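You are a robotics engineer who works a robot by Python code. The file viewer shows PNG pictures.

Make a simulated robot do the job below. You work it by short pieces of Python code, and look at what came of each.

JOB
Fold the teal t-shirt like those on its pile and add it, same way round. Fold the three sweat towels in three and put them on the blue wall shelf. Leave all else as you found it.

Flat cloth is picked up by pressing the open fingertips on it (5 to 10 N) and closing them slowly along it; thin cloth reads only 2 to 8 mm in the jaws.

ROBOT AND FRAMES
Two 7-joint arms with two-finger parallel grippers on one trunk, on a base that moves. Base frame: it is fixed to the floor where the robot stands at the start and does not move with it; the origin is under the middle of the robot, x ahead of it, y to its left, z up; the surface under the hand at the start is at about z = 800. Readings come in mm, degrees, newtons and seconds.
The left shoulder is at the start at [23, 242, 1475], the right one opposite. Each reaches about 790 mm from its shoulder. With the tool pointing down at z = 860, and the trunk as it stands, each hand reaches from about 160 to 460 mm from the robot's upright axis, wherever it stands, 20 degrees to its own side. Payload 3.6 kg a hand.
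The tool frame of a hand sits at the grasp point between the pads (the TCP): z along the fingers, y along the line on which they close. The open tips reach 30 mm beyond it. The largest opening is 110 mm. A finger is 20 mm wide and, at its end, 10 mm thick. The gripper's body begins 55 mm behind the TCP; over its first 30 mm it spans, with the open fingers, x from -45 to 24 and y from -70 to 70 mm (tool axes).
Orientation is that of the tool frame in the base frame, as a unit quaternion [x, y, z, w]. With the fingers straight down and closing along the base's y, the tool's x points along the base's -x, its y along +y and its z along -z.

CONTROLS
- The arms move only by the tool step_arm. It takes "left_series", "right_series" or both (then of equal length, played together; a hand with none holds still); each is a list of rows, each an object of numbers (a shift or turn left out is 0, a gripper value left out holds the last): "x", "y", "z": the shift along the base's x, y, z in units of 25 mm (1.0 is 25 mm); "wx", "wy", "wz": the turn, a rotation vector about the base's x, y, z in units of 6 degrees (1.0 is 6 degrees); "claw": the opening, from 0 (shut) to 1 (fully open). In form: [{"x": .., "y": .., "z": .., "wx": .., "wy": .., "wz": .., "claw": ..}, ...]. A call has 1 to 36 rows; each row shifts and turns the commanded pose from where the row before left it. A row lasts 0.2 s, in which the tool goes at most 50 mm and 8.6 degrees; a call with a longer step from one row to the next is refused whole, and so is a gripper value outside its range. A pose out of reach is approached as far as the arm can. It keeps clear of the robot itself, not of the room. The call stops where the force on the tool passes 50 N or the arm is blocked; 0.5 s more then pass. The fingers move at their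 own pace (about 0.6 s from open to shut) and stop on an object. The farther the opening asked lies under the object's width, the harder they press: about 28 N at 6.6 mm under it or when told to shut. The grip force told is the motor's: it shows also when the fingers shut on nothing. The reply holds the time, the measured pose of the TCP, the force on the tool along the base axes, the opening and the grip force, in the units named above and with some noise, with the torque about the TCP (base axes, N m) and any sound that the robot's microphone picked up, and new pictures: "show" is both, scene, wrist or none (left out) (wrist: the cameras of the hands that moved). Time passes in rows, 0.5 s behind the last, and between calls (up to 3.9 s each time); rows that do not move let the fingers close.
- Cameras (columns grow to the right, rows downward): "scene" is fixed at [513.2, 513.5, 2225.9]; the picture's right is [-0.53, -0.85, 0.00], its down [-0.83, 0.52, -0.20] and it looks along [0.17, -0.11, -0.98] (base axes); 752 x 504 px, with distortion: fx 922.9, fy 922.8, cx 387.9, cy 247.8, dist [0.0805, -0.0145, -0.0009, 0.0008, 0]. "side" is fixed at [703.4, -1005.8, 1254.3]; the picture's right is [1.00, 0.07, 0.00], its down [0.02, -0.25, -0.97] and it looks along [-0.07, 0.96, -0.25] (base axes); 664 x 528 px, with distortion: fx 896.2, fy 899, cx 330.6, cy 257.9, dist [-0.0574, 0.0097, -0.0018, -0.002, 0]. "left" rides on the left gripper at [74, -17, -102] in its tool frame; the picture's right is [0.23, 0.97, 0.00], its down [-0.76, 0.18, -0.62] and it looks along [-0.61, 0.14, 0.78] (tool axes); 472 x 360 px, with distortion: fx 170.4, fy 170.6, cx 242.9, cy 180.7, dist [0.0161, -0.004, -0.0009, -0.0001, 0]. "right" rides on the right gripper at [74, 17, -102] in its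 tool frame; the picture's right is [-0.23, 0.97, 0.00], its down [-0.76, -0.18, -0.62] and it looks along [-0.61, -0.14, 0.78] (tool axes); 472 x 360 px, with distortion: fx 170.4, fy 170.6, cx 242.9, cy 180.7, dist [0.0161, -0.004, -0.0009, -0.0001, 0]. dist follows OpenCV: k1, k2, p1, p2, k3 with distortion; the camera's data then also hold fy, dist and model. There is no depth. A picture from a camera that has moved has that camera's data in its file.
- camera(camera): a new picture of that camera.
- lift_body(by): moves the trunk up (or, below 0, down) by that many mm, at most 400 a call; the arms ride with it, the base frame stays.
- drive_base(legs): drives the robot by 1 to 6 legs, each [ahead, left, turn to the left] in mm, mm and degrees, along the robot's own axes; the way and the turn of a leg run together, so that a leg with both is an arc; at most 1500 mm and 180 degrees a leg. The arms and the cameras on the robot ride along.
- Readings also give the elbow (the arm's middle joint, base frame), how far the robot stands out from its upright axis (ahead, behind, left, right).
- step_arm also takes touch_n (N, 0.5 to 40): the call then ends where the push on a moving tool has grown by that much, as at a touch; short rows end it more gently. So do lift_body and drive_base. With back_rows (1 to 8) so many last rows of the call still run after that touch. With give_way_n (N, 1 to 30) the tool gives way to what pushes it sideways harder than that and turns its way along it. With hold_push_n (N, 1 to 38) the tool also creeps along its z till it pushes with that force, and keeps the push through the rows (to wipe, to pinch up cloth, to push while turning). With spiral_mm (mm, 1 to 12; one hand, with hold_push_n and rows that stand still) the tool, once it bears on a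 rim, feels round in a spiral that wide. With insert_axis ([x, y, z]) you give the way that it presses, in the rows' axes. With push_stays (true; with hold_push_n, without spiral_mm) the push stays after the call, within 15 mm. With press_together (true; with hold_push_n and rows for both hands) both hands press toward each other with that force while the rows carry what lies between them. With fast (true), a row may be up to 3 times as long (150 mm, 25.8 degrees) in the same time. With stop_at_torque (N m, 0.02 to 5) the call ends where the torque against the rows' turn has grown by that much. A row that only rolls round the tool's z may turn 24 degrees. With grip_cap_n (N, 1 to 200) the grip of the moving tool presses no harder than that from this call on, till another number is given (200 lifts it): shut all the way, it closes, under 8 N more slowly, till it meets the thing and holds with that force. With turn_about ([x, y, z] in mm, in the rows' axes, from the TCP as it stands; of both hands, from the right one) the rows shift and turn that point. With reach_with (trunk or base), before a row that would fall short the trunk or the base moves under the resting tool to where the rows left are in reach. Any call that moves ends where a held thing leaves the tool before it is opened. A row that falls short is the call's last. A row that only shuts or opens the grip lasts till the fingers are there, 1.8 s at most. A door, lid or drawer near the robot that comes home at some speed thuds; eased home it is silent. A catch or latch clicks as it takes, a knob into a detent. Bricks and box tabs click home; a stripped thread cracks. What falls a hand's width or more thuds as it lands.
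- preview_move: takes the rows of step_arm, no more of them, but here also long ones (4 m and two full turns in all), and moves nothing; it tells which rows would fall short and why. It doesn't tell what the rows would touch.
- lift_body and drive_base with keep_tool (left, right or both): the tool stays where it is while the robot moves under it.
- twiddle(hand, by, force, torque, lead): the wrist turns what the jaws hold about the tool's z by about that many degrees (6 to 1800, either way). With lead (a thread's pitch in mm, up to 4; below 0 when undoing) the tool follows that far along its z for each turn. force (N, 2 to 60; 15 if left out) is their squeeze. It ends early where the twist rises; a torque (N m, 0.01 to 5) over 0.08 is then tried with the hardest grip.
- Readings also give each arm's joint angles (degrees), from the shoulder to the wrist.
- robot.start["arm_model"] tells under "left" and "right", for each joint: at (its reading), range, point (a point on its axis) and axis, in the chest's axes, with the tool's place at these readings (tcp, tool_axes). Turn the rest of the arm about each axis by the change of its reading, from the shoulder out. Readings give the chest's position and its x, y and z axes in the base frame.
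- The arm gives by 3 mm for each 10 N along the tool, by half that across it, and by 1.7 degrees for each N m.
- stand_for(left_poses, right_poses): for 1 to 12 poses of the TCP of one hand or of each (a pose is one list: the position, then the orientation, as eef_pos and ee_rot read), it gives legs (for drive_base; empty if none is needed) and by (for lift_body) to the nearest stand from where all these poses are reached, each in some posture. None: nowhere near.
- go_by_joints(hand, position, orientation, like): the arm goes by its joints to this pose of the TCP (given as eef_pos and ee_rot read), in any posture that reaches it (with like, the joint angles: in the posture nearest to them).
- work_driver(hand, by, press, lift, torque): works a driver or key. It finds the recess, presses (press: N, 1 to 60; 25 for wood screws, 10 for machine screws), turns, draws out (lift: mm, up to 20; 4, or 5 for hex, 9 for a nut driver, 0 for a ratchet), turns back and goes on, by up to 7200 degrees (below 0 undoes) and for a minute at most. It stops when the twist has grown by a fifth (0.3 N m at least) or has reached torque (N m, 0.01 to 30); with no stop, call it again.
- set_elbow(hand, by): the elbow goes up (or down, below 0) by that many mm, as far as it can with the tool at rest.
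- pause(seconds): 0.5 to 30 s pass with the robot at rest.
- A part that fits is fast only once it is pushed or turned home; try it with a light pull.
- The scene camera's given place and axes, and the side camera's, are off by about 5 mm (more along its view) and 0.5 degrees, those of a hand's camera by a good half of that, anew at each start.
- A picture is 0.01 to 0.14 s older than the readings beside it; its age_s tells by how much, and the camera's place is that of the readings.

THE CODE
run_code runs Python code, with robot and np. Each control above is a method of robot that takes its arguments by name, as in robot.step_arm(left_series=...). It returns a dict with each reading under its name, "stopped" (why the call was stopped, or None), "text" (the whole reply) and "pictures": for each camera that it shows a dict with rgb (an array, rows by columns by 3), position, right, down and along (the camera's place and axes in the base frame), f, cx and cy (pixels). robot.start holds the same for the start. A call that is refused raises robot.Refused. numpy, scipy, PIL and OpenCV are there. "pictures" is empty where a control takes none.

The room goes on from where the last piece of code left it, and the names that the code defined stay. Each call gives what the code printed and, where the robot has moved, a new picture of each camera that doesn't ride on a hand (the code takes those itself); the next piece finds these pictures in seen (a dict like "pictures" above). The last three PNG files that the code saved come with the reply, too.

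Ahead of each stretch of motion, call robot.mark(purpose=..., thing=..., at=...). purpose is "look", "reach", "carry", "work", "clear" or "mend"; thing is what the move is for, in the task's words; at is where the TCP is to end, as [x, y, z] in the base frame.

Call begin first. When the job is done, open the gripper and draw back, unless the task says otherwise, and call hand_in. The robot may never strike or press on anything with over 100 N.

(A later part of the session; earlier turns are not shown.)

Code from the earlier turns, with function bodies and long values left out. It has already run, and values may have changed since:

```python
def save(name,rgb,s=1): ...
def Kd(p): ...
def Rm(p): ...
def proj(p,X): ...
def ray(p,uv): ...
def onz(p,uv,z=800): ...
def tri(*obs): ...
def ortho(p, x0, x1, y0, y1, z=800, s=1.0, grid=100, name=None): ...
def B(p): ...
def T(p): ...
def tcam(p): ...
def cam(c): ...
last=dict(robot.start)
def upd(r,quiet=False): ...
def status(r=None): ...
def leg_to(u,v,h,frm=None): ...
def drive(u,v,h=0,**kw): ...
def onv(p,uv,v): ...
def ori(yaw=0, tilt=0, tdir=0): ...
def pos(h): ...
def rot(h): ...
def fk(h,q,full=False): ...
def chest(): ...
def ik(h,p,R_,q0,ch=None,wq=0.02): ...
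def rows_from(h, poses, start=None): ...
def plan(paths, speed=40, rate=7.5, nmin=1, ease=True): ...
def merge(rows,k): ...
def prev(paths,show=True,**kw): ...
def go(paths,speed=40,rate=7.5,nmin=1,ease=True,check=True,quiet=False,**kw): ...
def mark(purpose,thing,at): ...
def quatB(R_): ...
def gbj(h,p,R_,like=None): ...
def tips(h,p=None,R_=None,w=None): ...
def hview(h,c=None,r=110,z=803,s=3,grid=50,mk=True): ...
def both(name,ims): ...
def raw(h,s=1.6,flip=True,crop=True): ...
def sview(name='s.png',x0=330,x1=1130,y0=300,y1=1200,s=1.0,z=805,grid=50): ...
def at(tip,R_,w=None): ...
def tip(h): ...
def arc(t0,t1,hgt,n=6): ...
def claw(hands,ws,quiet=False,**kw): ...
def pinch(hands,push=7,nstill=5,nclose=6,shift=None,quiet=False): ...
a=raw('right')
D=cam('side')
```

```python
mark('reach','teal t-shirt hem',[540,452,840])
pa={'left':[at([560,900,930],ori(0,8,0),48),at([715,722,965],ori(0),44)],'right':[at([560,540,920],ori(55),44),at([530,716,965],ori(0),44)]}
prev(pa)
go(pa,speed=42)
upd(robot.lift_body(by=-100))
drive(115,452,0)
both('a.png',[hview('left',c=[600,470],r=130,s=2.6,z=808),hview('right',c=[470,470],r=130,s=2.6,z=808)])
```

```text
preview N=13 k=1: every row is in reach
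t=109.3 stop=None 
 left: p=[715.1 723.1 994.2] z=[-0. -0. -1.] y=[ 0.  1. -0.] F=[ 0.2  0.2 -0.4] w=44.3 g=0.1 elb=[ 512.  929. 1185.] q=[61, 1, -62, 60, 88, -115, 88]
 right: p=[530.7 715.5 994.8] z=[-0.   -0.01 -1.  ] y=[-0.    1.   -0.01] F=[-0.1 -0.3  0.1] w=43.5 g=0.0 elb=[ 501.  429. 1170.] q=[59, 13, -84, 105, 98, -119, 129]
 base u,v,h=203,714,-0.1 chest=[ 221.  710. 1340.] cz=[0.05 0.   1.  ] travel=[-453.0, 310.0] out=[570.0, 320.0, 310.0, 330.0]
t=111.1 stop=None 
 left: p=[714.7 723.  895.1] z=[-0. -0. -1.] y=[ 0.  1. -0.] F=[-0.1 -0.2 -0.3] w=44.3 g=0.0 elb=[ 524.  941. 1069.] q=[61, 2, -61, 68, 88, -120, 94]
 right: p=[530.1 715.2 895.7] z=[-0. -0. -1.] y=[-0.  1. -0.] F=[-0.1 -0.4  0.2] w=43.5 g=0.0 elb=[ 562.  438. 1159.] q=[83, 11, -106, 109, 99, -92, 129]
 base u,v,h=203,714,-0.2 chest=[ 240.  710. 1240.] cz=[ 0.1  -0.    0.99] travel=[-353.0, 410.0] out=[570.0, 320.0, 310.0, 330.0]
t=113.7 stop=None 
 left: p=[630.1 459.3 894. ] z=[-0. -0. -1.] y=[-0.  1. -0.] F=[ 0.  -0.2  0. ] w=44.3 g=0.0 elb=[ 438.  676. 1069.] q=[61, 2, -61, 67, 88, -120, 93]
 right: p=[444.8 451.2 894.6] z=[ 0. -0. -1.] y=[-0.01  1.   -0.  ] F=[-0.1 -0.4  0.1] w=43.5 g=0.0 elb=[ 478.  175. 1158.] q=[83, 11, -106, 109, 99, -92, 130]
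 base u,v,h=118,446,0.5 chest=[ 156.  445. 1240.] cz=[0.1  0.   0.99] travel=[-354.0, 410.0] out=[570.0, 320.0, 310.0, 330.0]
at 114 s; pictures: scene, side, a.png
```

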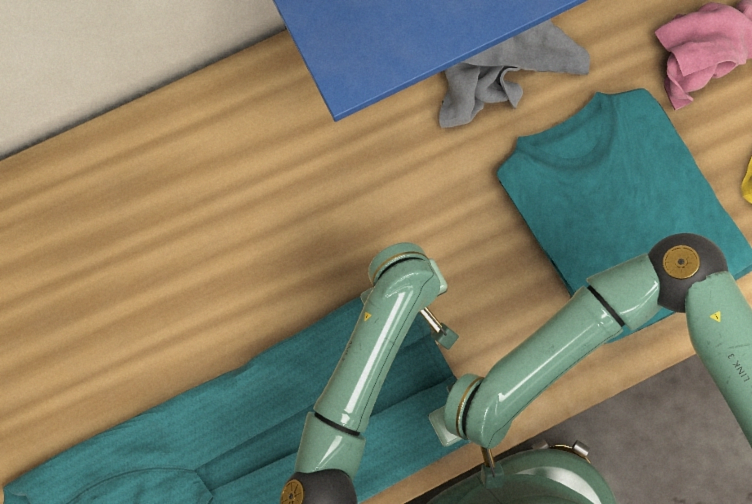

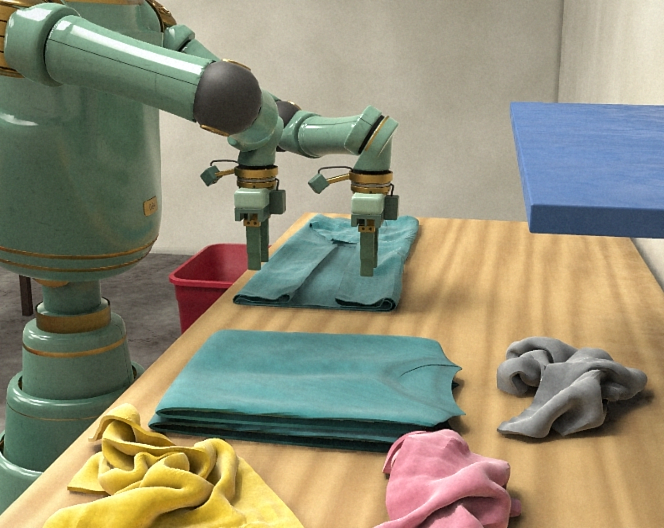

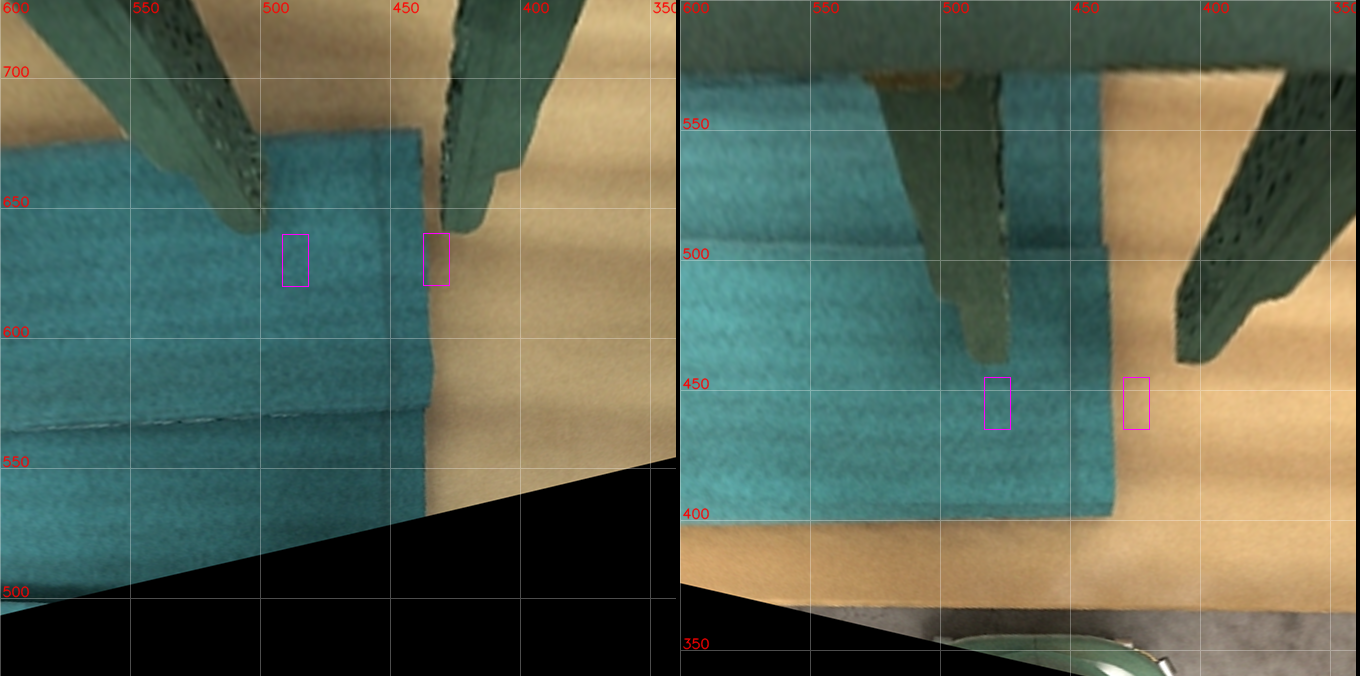

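```python
for dv,tl in ((0,35),(30,35),(-30,40)):
    prev({'left':[at([634,400,1005],ori(0,10,90)),at([634,446+dv,835],ori(0,tl,-90))],'right':[at([446,400,1005],ori(0,10,90)),at([446,446+dv,835],ori(0,tl,-90))]})
go({'left':[at([634,467,820],ori(0),44)],'right':[at([446,464,818],ori(0),44)]},speed=20,quiet=True)
pinch(['left','right'],push=8,nstill=7)
both('b.png',[raw('left'),raw('right')])
```

```text
preview N=14 k=1: every row is in reach
preview N=14 k=1: every row is in reach
preview N=14 k=1: every row is in reach
t=119.4 stop=None 
 left: p=[633.8 466.4 836.7] z=[ 0.01  0.   -1.  ] y=[0. 1. 0.] F=[ 0.  -0.3  8.7] w=5.7 g=21.0 elb=[ 427.  667. 1054.] q=[57, 1, -62, 59, 78, -108, 82]
 right: p=[445.8 464.6 834.6] z=[ 0.01 -0.   -1.  ] y=[-0.  1. -0.] F=[-0.1  0.6  6.4] w=8.1 g=21.7 elb=[ 466.  191. 1117.] q=[75, 8, -109, 100, 90, -88, 125]
 base u,v,h=118,446,0.5 chest=[ 155.  445. 1240.] cz=[0.1  0.   0.99] travel=[-354.0, 410.0] out=[570.0, 320.0, 310.0, 310.0]
at 120 s; pictures: scene, side, b.png
```

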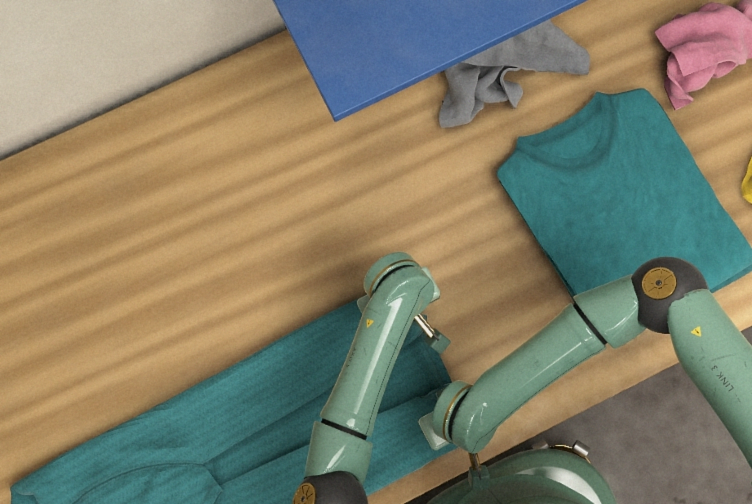

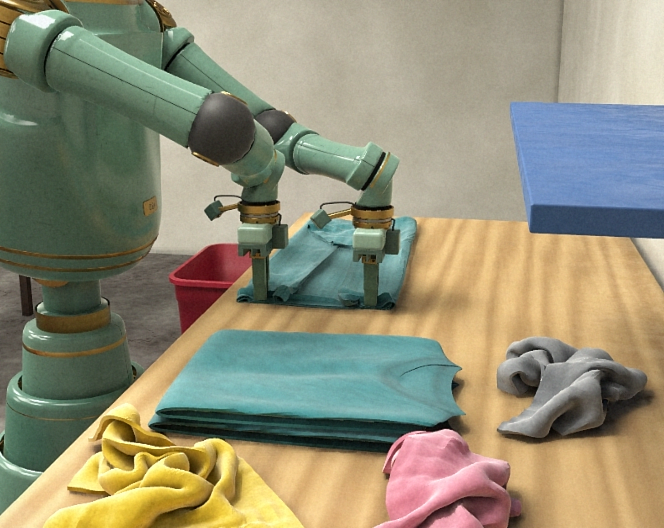

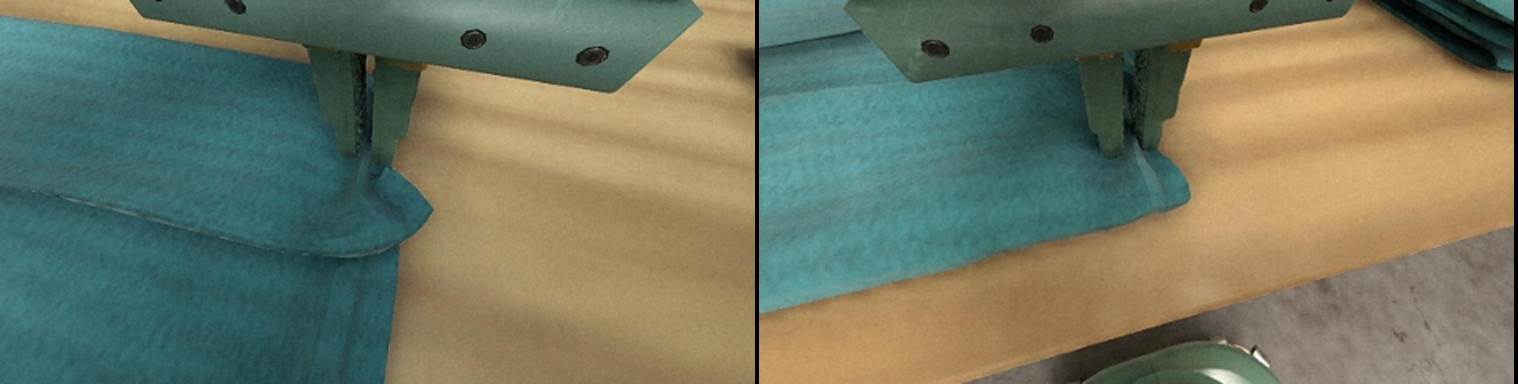

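```python
mark('work','teal t-shirt',[540,900,860])
go({'left':[at([634,440,840],ori(0,5,90)),at([634,385,930],ori(0,10,90)),at([634,390,1005],ori(0,6,90))],'right':[at([446,437,838],ori(0,5,90)),at([446,382,928],ori(0,10,90)),at([446,387,1003],ori(0,6,90))]},speed=24)
sview(x0=300,x1=800,y0=250,y1=1150,s=1.4)
D=cam('side'); save('c.png',D['rgb'][130:340,200:440],4)
```

```text
t=122.3 stop=None 
 left: p=[ 633.8  388.2 1031.9] z=[-0.01  0.1  -0.99] y=[-0.    0.99  0.1 ] F=[-0.6 -0.1 -0.2] w=5.7 g=20.1 elb=[ 468.  600. 1172.] q=[81, -12, -65, 54, 111, -138, 111]
 right: p=[ 445.5  383.  1030.2] z=[-0.01  0.11 -0.99] y=[0.   0.99 0.11] F=[ 0.4  0.  -0.3] w=7.8 g=21.7 elb=[ 463.   77. 1257.] q=[101, 30, -99, 129, 116, -91, 126]
 base u,v,h=118,446,0.5 chest=[ 156.  445. 1240.] cz=[0.1  0.   0.99] travel=[-354.0, 410.0] out=[570.0, 320.0, 300.0, 430.0]
at 123 s; pictures: scene, side, s.png, c.png
```

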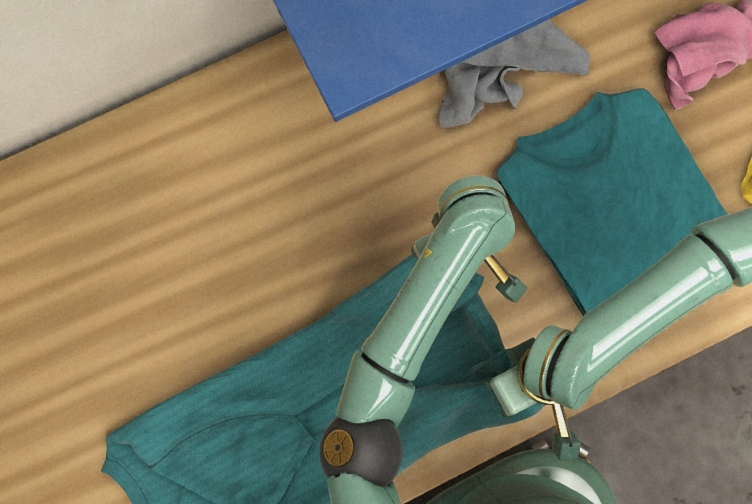

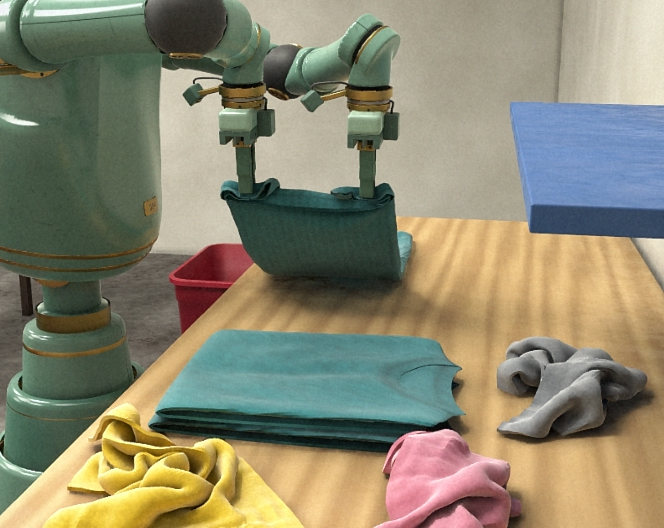

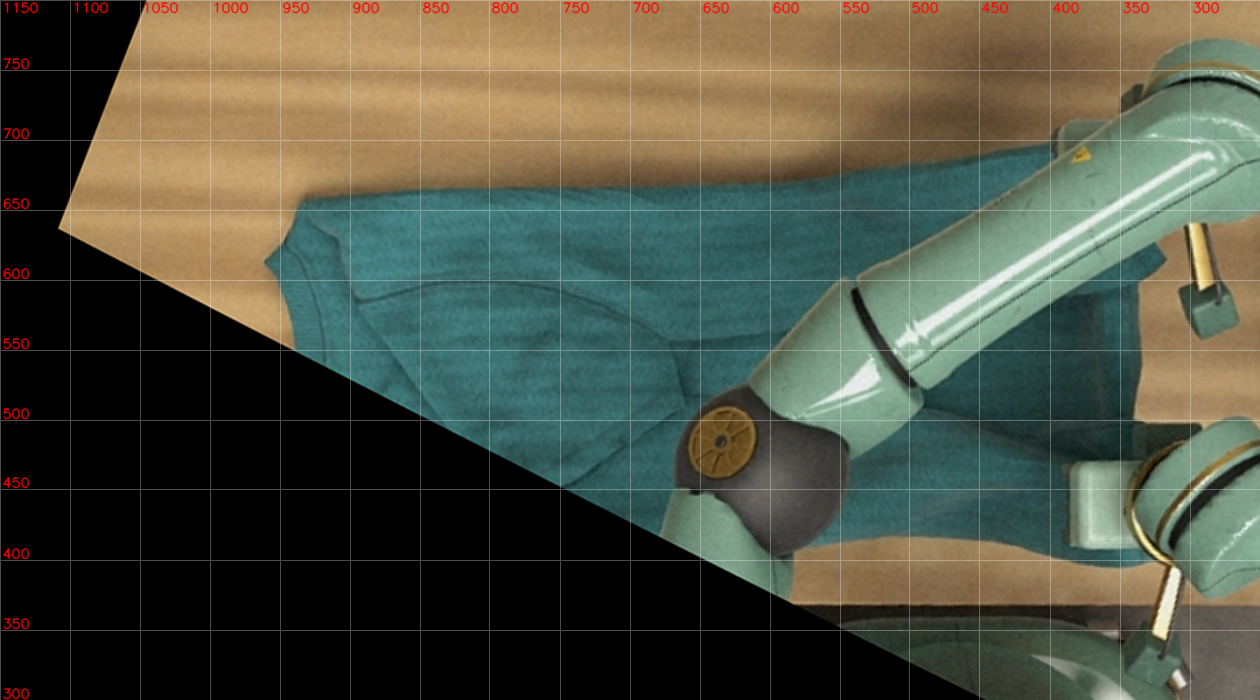

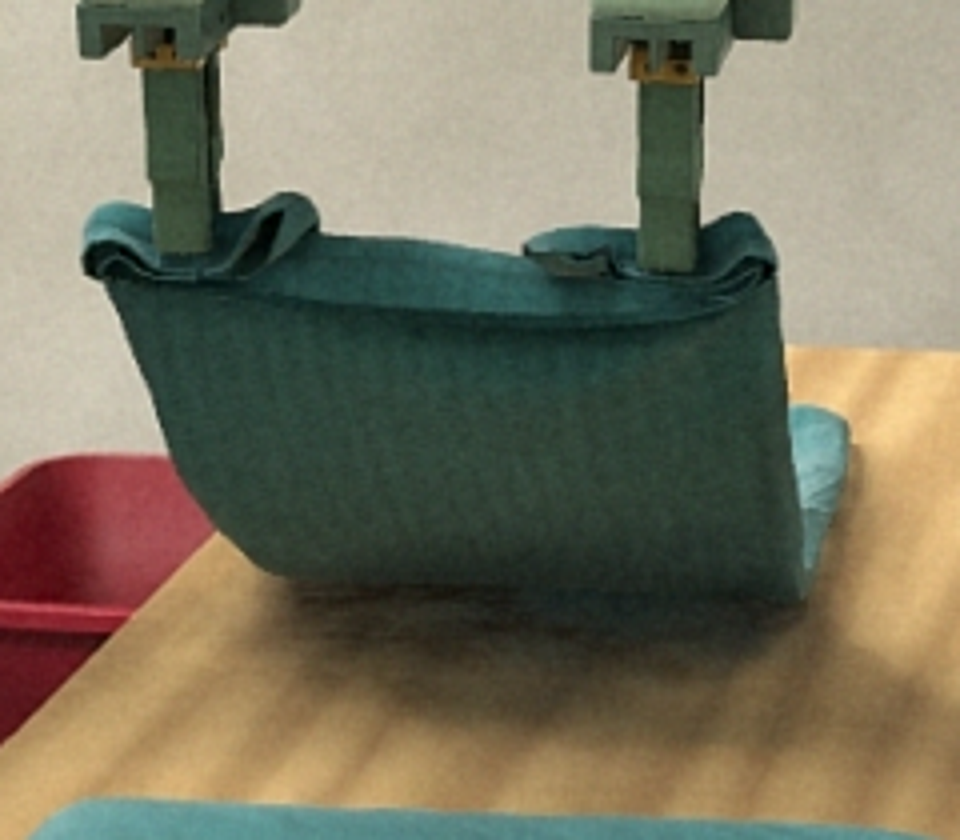

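```python
drive(118,856,0)
sview(x0=300,x1=800,y0=250,y1=1150,s=1.4)
D=cam('side'); save('c.png',D['rgb'][110:320,200:440],4)
```

```text
t=125.9 stop=None 
 left: p=[ 635.7  800.1 1031.2] z=[-0.01  0.1  -0.99] y=[0.01 0.99 0.1 ] F=[-0.1  0.3 -0.2] w=5.7 g=20.5 elb=[ 471. 1013. 1171.] q=[81, -12, -65, 54, 111, -138, 111]
 right: p=[ 447.7  797.2 1030.1] z=[-0.    0.11 -0.99] y=[0.01 0.99 0.11] F=[ 0.3 -0.4 -0.1] w=7.8 g=22.3 elb=[ 460.  489. 1257.] q=[101, 30, -99, 128, 116, -91, 126]
 base u,v,h=118,861,-0.1 chest=[ 158.  862. 1240.] cz=[ 0.1  -0.    0.99] travel=[-353.0, 410.0] out=[570.0, 320.0, 300.0, 430.0]
at 126 s; pictures: scene, side, s.png, c.png
```

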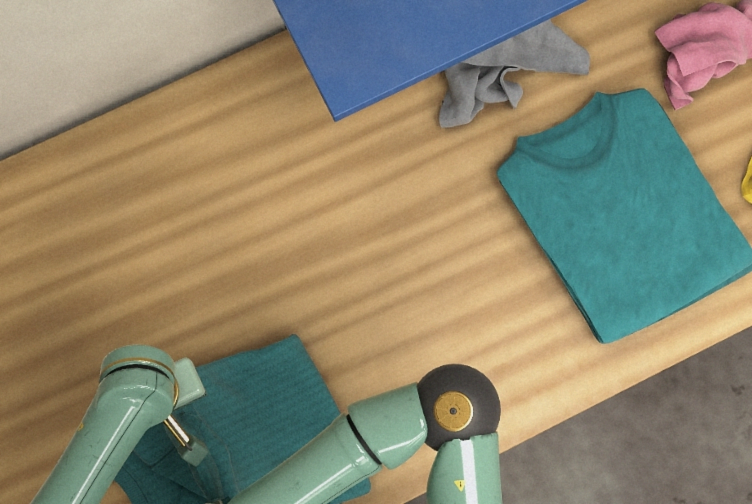

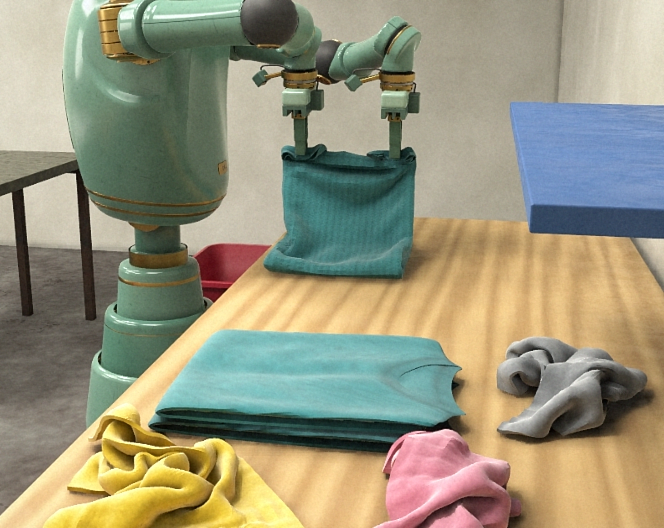

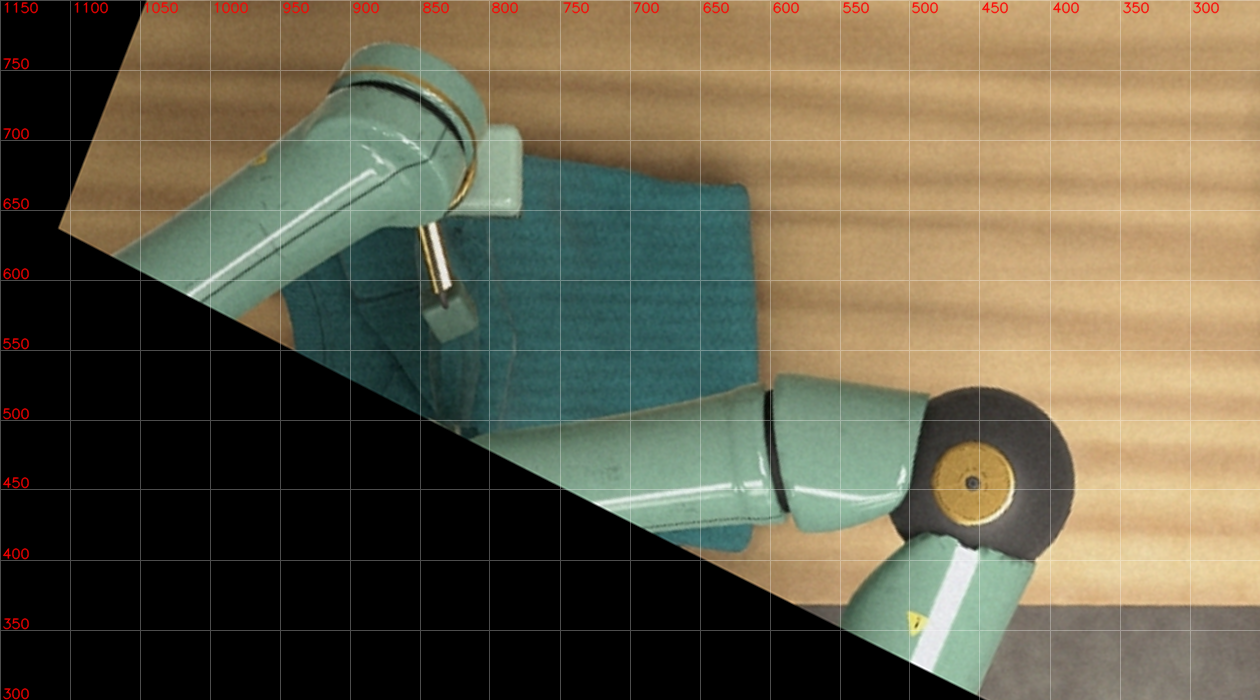

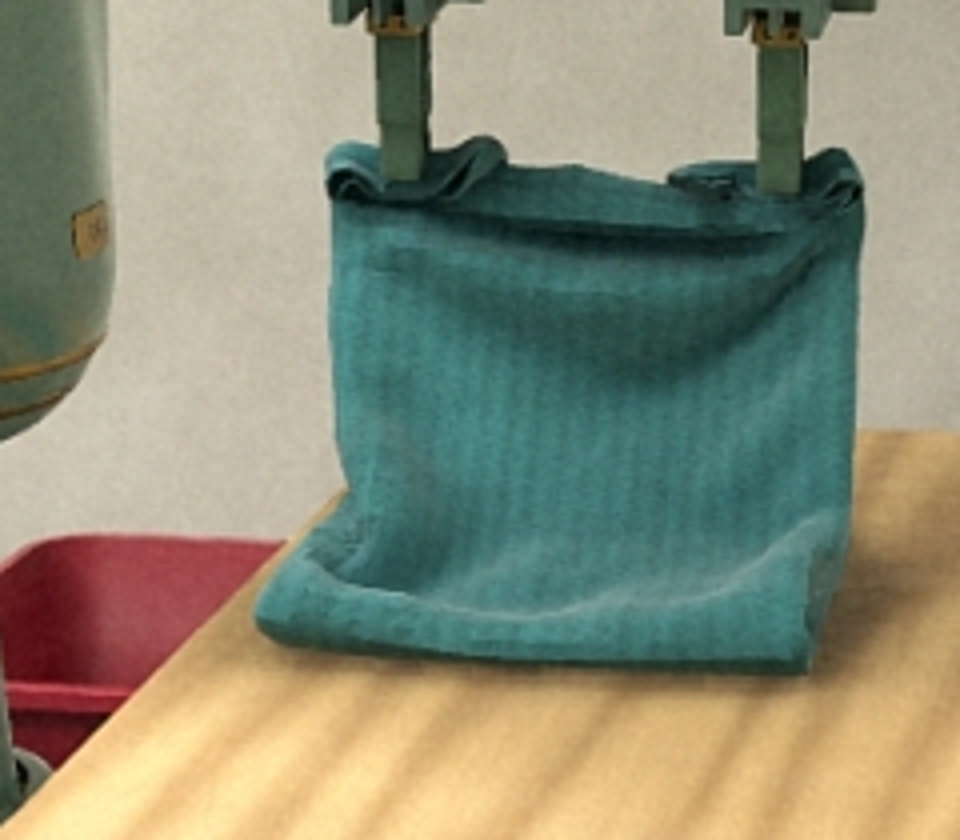

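```python
go({'left':[at([633,832,935],ori(0,14,-90)),at([632,858,875],ori(0,30,-90)),at([632,870,838],ori(0,38,-90))],'right':[at([446,829,933],ori(0,14,-90)),at([446,855,873],ori(0,30,-90)),at([446,867,836],ori(0,38,-90))]},speed=24)
sview(x0=300,x1=800,y0=450,y1=1150,s=1.4)
both('b.png',[raw('left'),raw('right')])
D=cam('side'); save('c.png',D['rgb'][170:300,230:440],5)
```

```text
t=129.4 stop=None 
 left: p=[631.8 887.5 862. ] z=[ 0.   -0.61 -0.79] y=[-0.    0.79 -0.61] F=[-0.1 -0.4  0.7] w=5.1 g=18.9 elb=[ 382. 1152. 1005.] q=[43, 13, -41, 74, 90, -90, 58]
 right: p=[445.6 884.7 860.1] z=[ 0.   -0.61 -0.79] y=[ 0.    0.79 -0.61] F=[-1.5 -0.1 -0.4] w=7.0 g=19.6 elb=[ 449.  751. 1157.] q=[82, -21, -123, 72, 131, -121, 138]
 base u,v,h=118,861,-0.1 chest=[ 158.  862. 1240.] cz=[ 0.1  -0.    0.99] travel=[-353.0, 410.0] out=[570.0, 320.0, 370.0, 310.0]
at 129 s; pictures: scene, side, s.png, b.png, c.png
```

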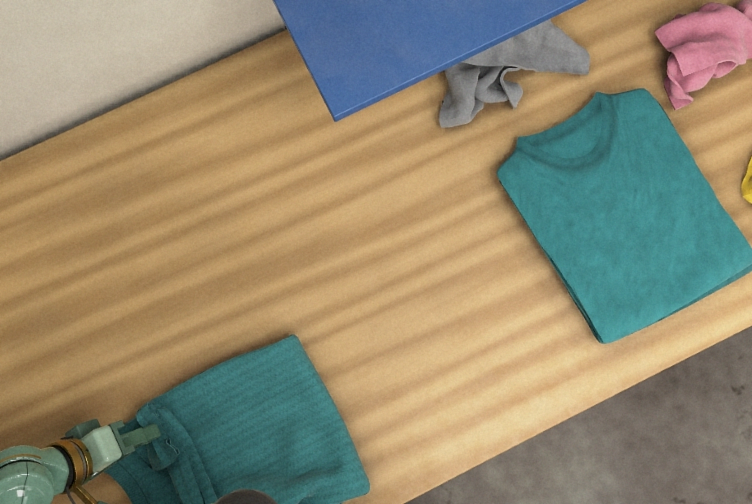

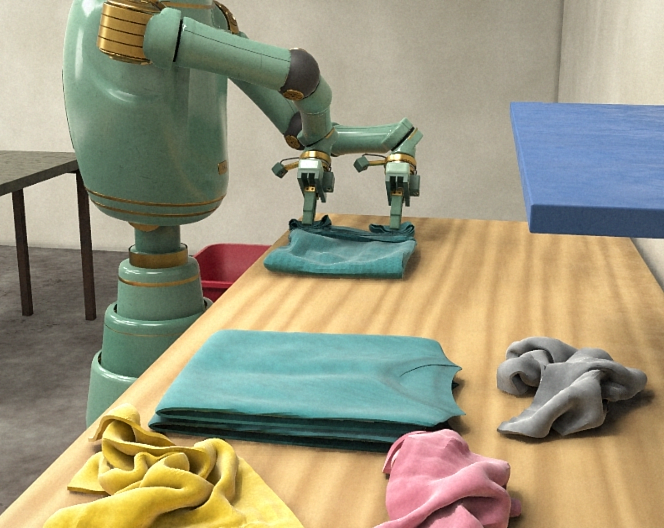

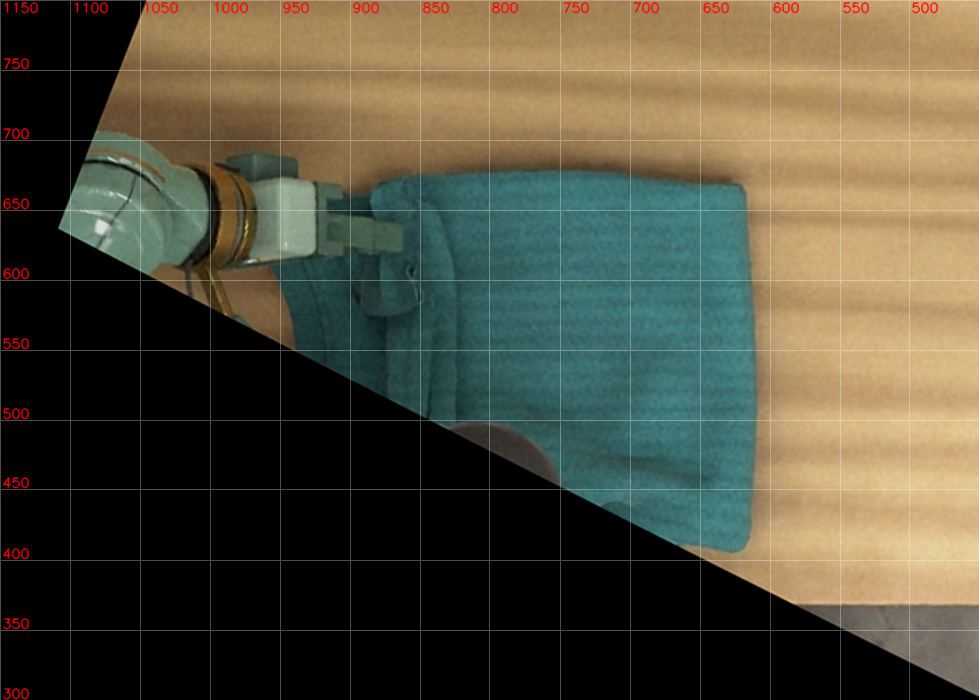

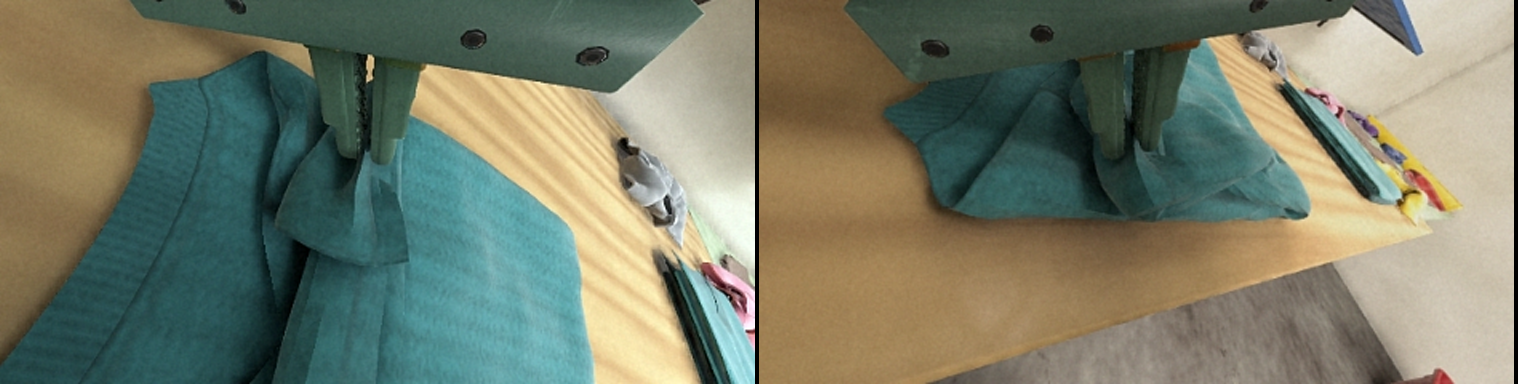

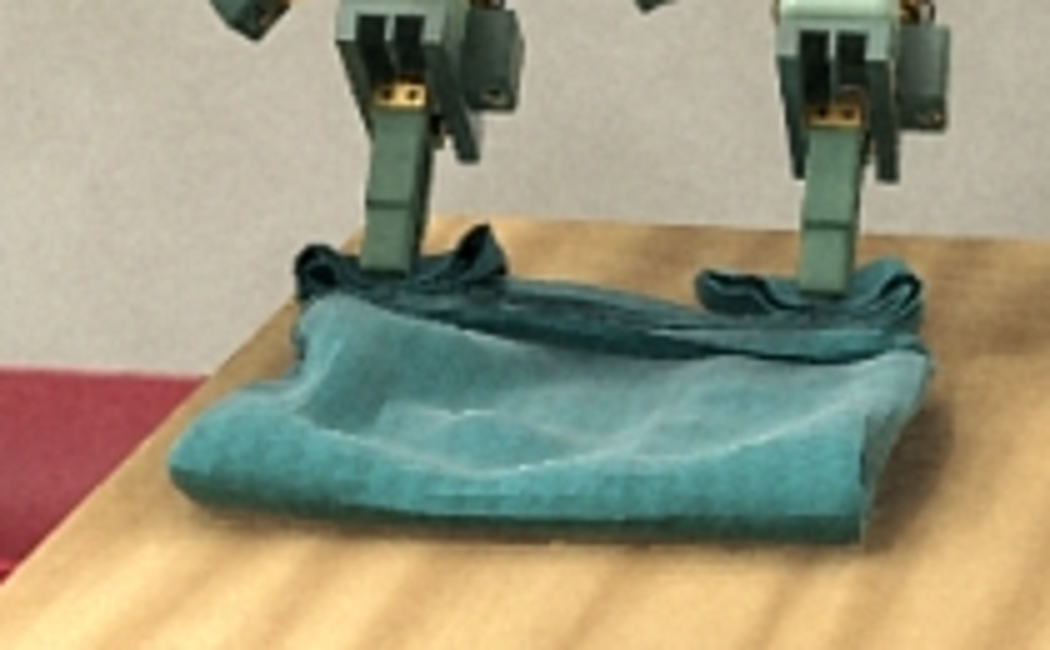

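```python
mark('clear','teal t-shirt',[540,965,865])
go({'left':[at([632,880,838],ori(0,38,-90)),at([632,882,838],ori(0,24,-90),46),at([632,900,833],ori(0,8,-90),50)],
    'right':[at([446,882,837],ori(0,38,-90)),at([446,884,837],ori(0,24,-90),46),at([446,900,832],ori(0,8,-90),50)]},speed=14,rate=6)
sview(x0=300,x1=800,y0=450,y1=1150,s=1.4)
both('b.png',[raw('left'),raw('right')])
```

```text
t=131.4 stop=None 
 left: p=[631.9 904.6 863.7] z=[ 0.   -0.14 -0.99] y=[-0.    0.99 -0.14] F=[-0.3 -0.3  0.6] w=49.4 g=0.0 elb=[ 419. 1127. 1037.] q=[53, 9, -54, 73, 83, -112, 83]
 right: p=[446.2 904.6 862.1] z=[-0.   -0.14 -0.99] y=[ 0.    0.99 -0.14] F=[-0.6 -0.4  0.1] w=49.7 g=0.1 elb=[ 460.  648. 1108.] q=[73, 0, -102, 94, 101, -108, 133]
 base u,v,h=118,861,-0.1 chest=[ 158.  862. 1239.] cz=[ 0.1  -0.    0.99] travel=[-353.0, 410.0] out=[560.0, 320.0, 340.0, 300.0]
at 132 s; pictures: scene, side, s.png, b.png
```

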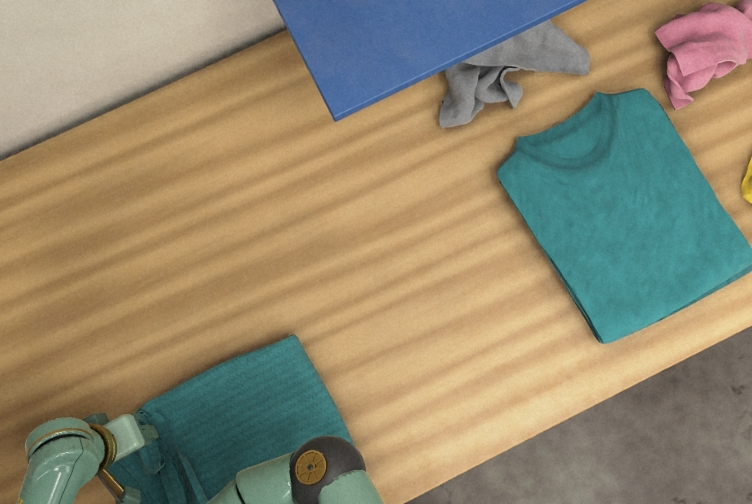

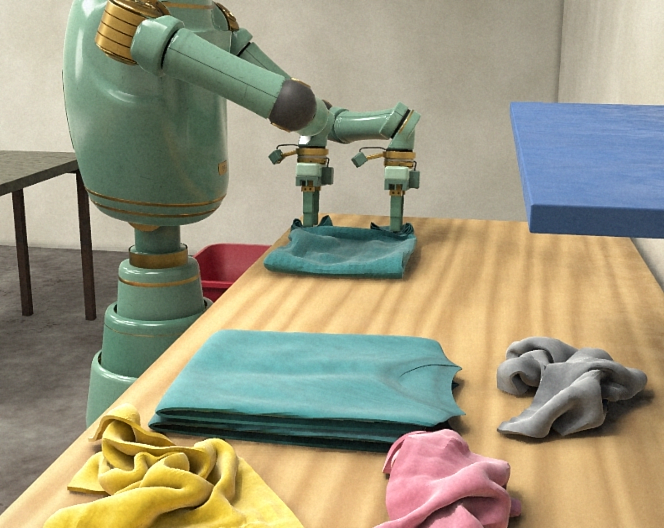

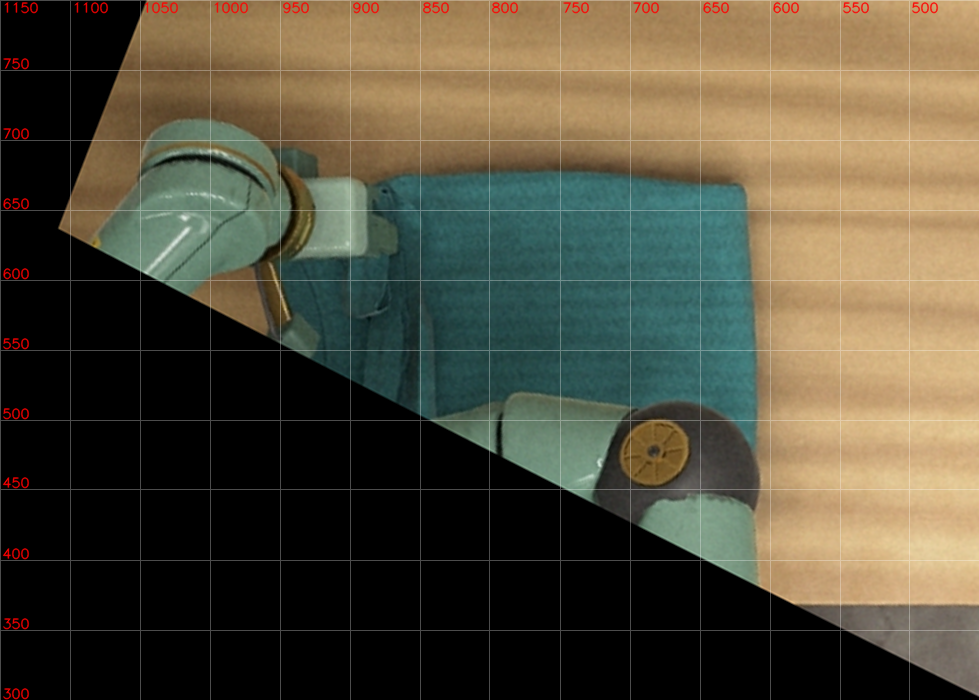

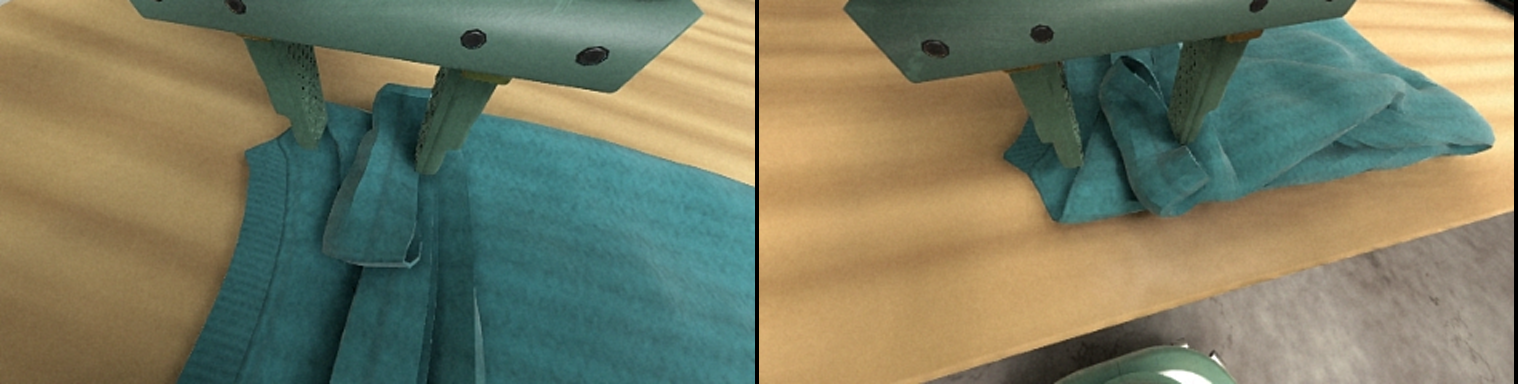

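```python
go({'left':[at([632,935,831],ori(0,4,-90)),at([632,975,830],ori(0))],'right':[at([446,935,831],ori(0,4,-90)),at([446,975,830],ori(0))]},speed=14,rate=6)
sview(x0=300,x1=800,y0=450,y1=1150,s=1.4)
both('b.png',[raw('left'),raw('right')])
D=cam('side'); save('c.png',D['rgb'][170:300,230:440],5)
```

```text
t=136.6 stop=None 
 left: p=[631.8 974.4 859.4] z=[-0. -0. -1.] y=[-0.  1. -0.] F=[ 0.2 -0.2  0.7] w=49.4 g=0.0 elb=[ 414. 1165. 1040.] q=[53, 16, -55, 77, 85, -118, 85]
 right: p=[445.7 974.6 860. ] z=[ 0.  0. -1.] y=[-0.  1.  0.] F=[ 0.  -0.2  0.2] w=49.7 g=0.0 elb=[ 446.  689. 1094.] q=[69, -8, -98, 85, 95, -101, 126]
 base u,v,h=118,861,-0.1 chest=[ 158.  862. 1239.] cz=[ 0.1  -0.    0.99] travel=[-353.0, 410.0] out=[560.0, 320.0, 380.0, 300.0]
at 137 s; pictures: scene, side, s.png, b.png, c.png
```

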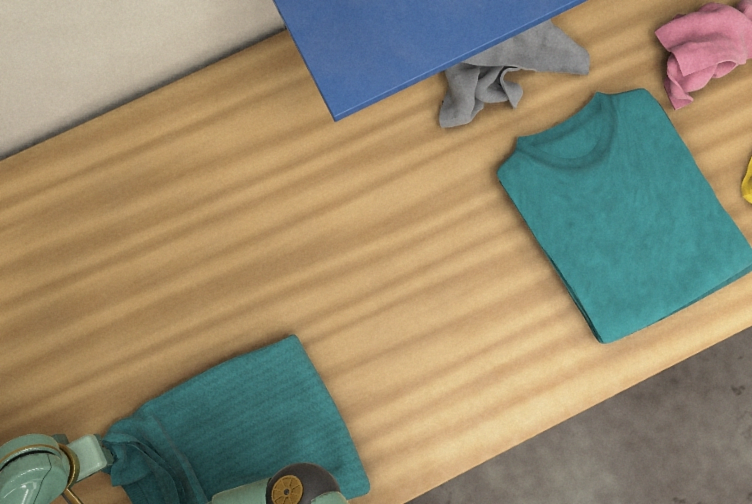

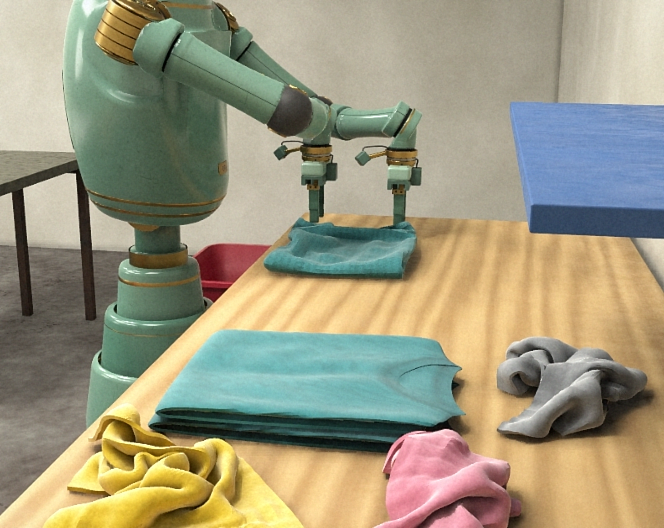

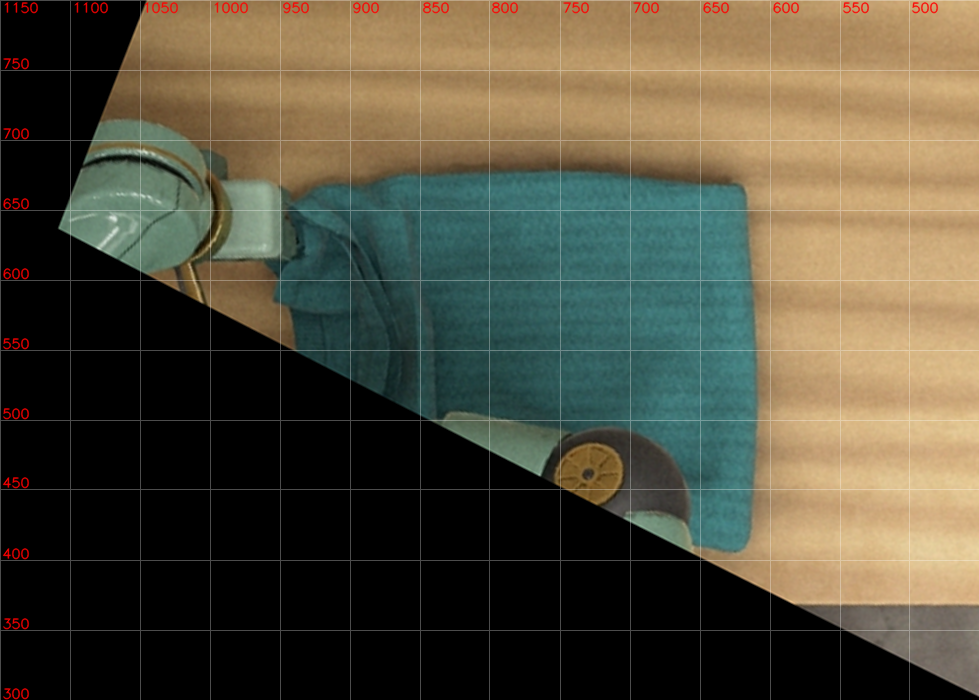

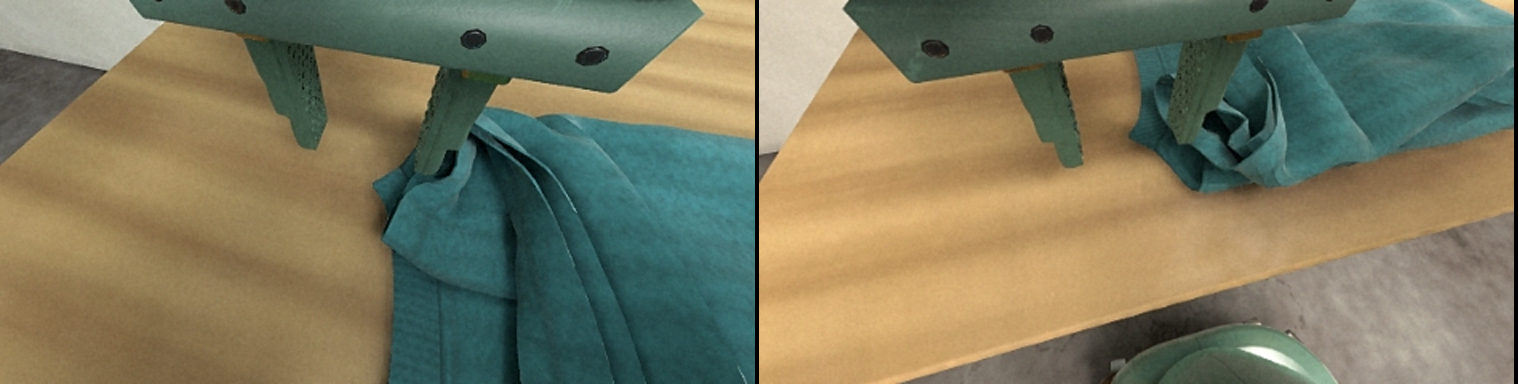

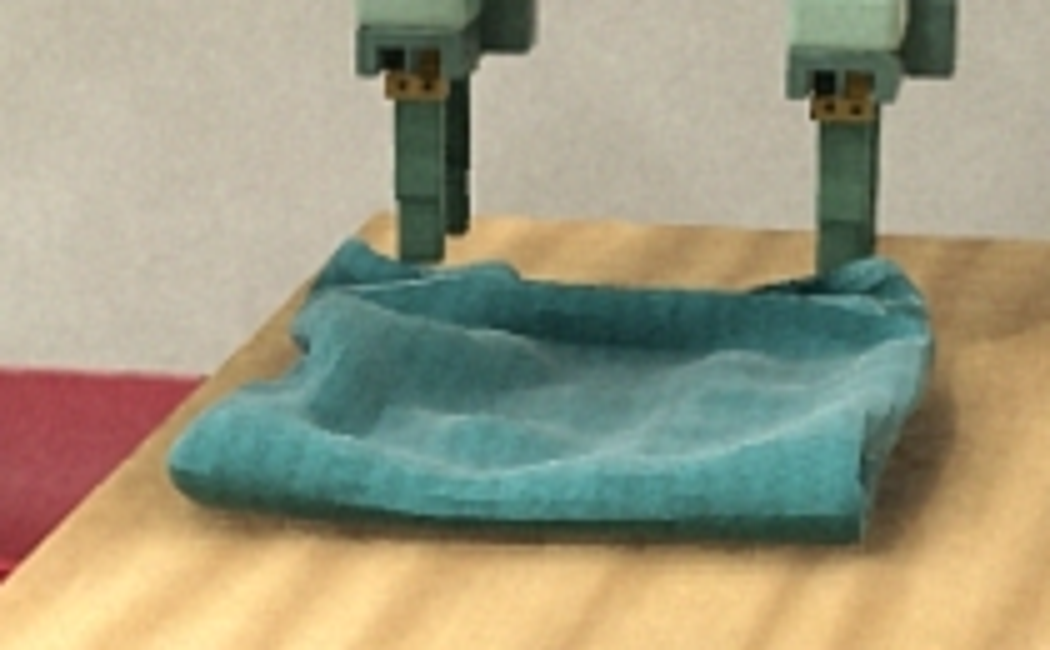

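```python
mark('mend','teal t-shirt hem',[540,815,865])
go({'left':[at([632,990,860],ori(-8),52),at([600,930,900],ori(-45),60),at([542,815,872],ori(-90),64)],
    'right':[at([446,985,862],ori(5),52),at([455,800,910],ori(45),80),at([560,600,900],ori(90),100)]},speed=36)
L1=cam('left')
both('a.png',[hview('left',c=[540,860],r=170,s=2.5,z=822)])
both('b.png',[raw('left'),raw('right')])
sview(x0=300,x1=800,y0=450,y1=1150,s=1.4)
```

```text
t=139.9 stop=None 
 left: p=[542.7 814.7 901.8] z=[-0. -0. -1.] y=[ 1.   -0.01 -0.  ] F=[ 0.3 -0.1  0. ] w=64.3 g=0.0 elb=[ 416. 1070. 1036.] q=[53, -1, -63, 84, 92, -134, 26]
 right: p=[560.3 599.7 929.2] z=[-0. -0. -1.] y=[-1. -0.  0.] F=[-0.3 -0.1  0. ] w=98.8 g=0.0 elb=[ 363.  389. 1138.] q=[66, 52, -73, 108, 105, -107, -4]
 base u,v,h=118,861,-0.1 chest=[ 158.  861. 1240.] cz=[ 0.1  -0.    0.99] travel=[-353.0, 410.0] out=[510.0, 320.0, 300.0, 540.0]
at 140 s; pictures: scene, side, a.png, b.png, s.png
```

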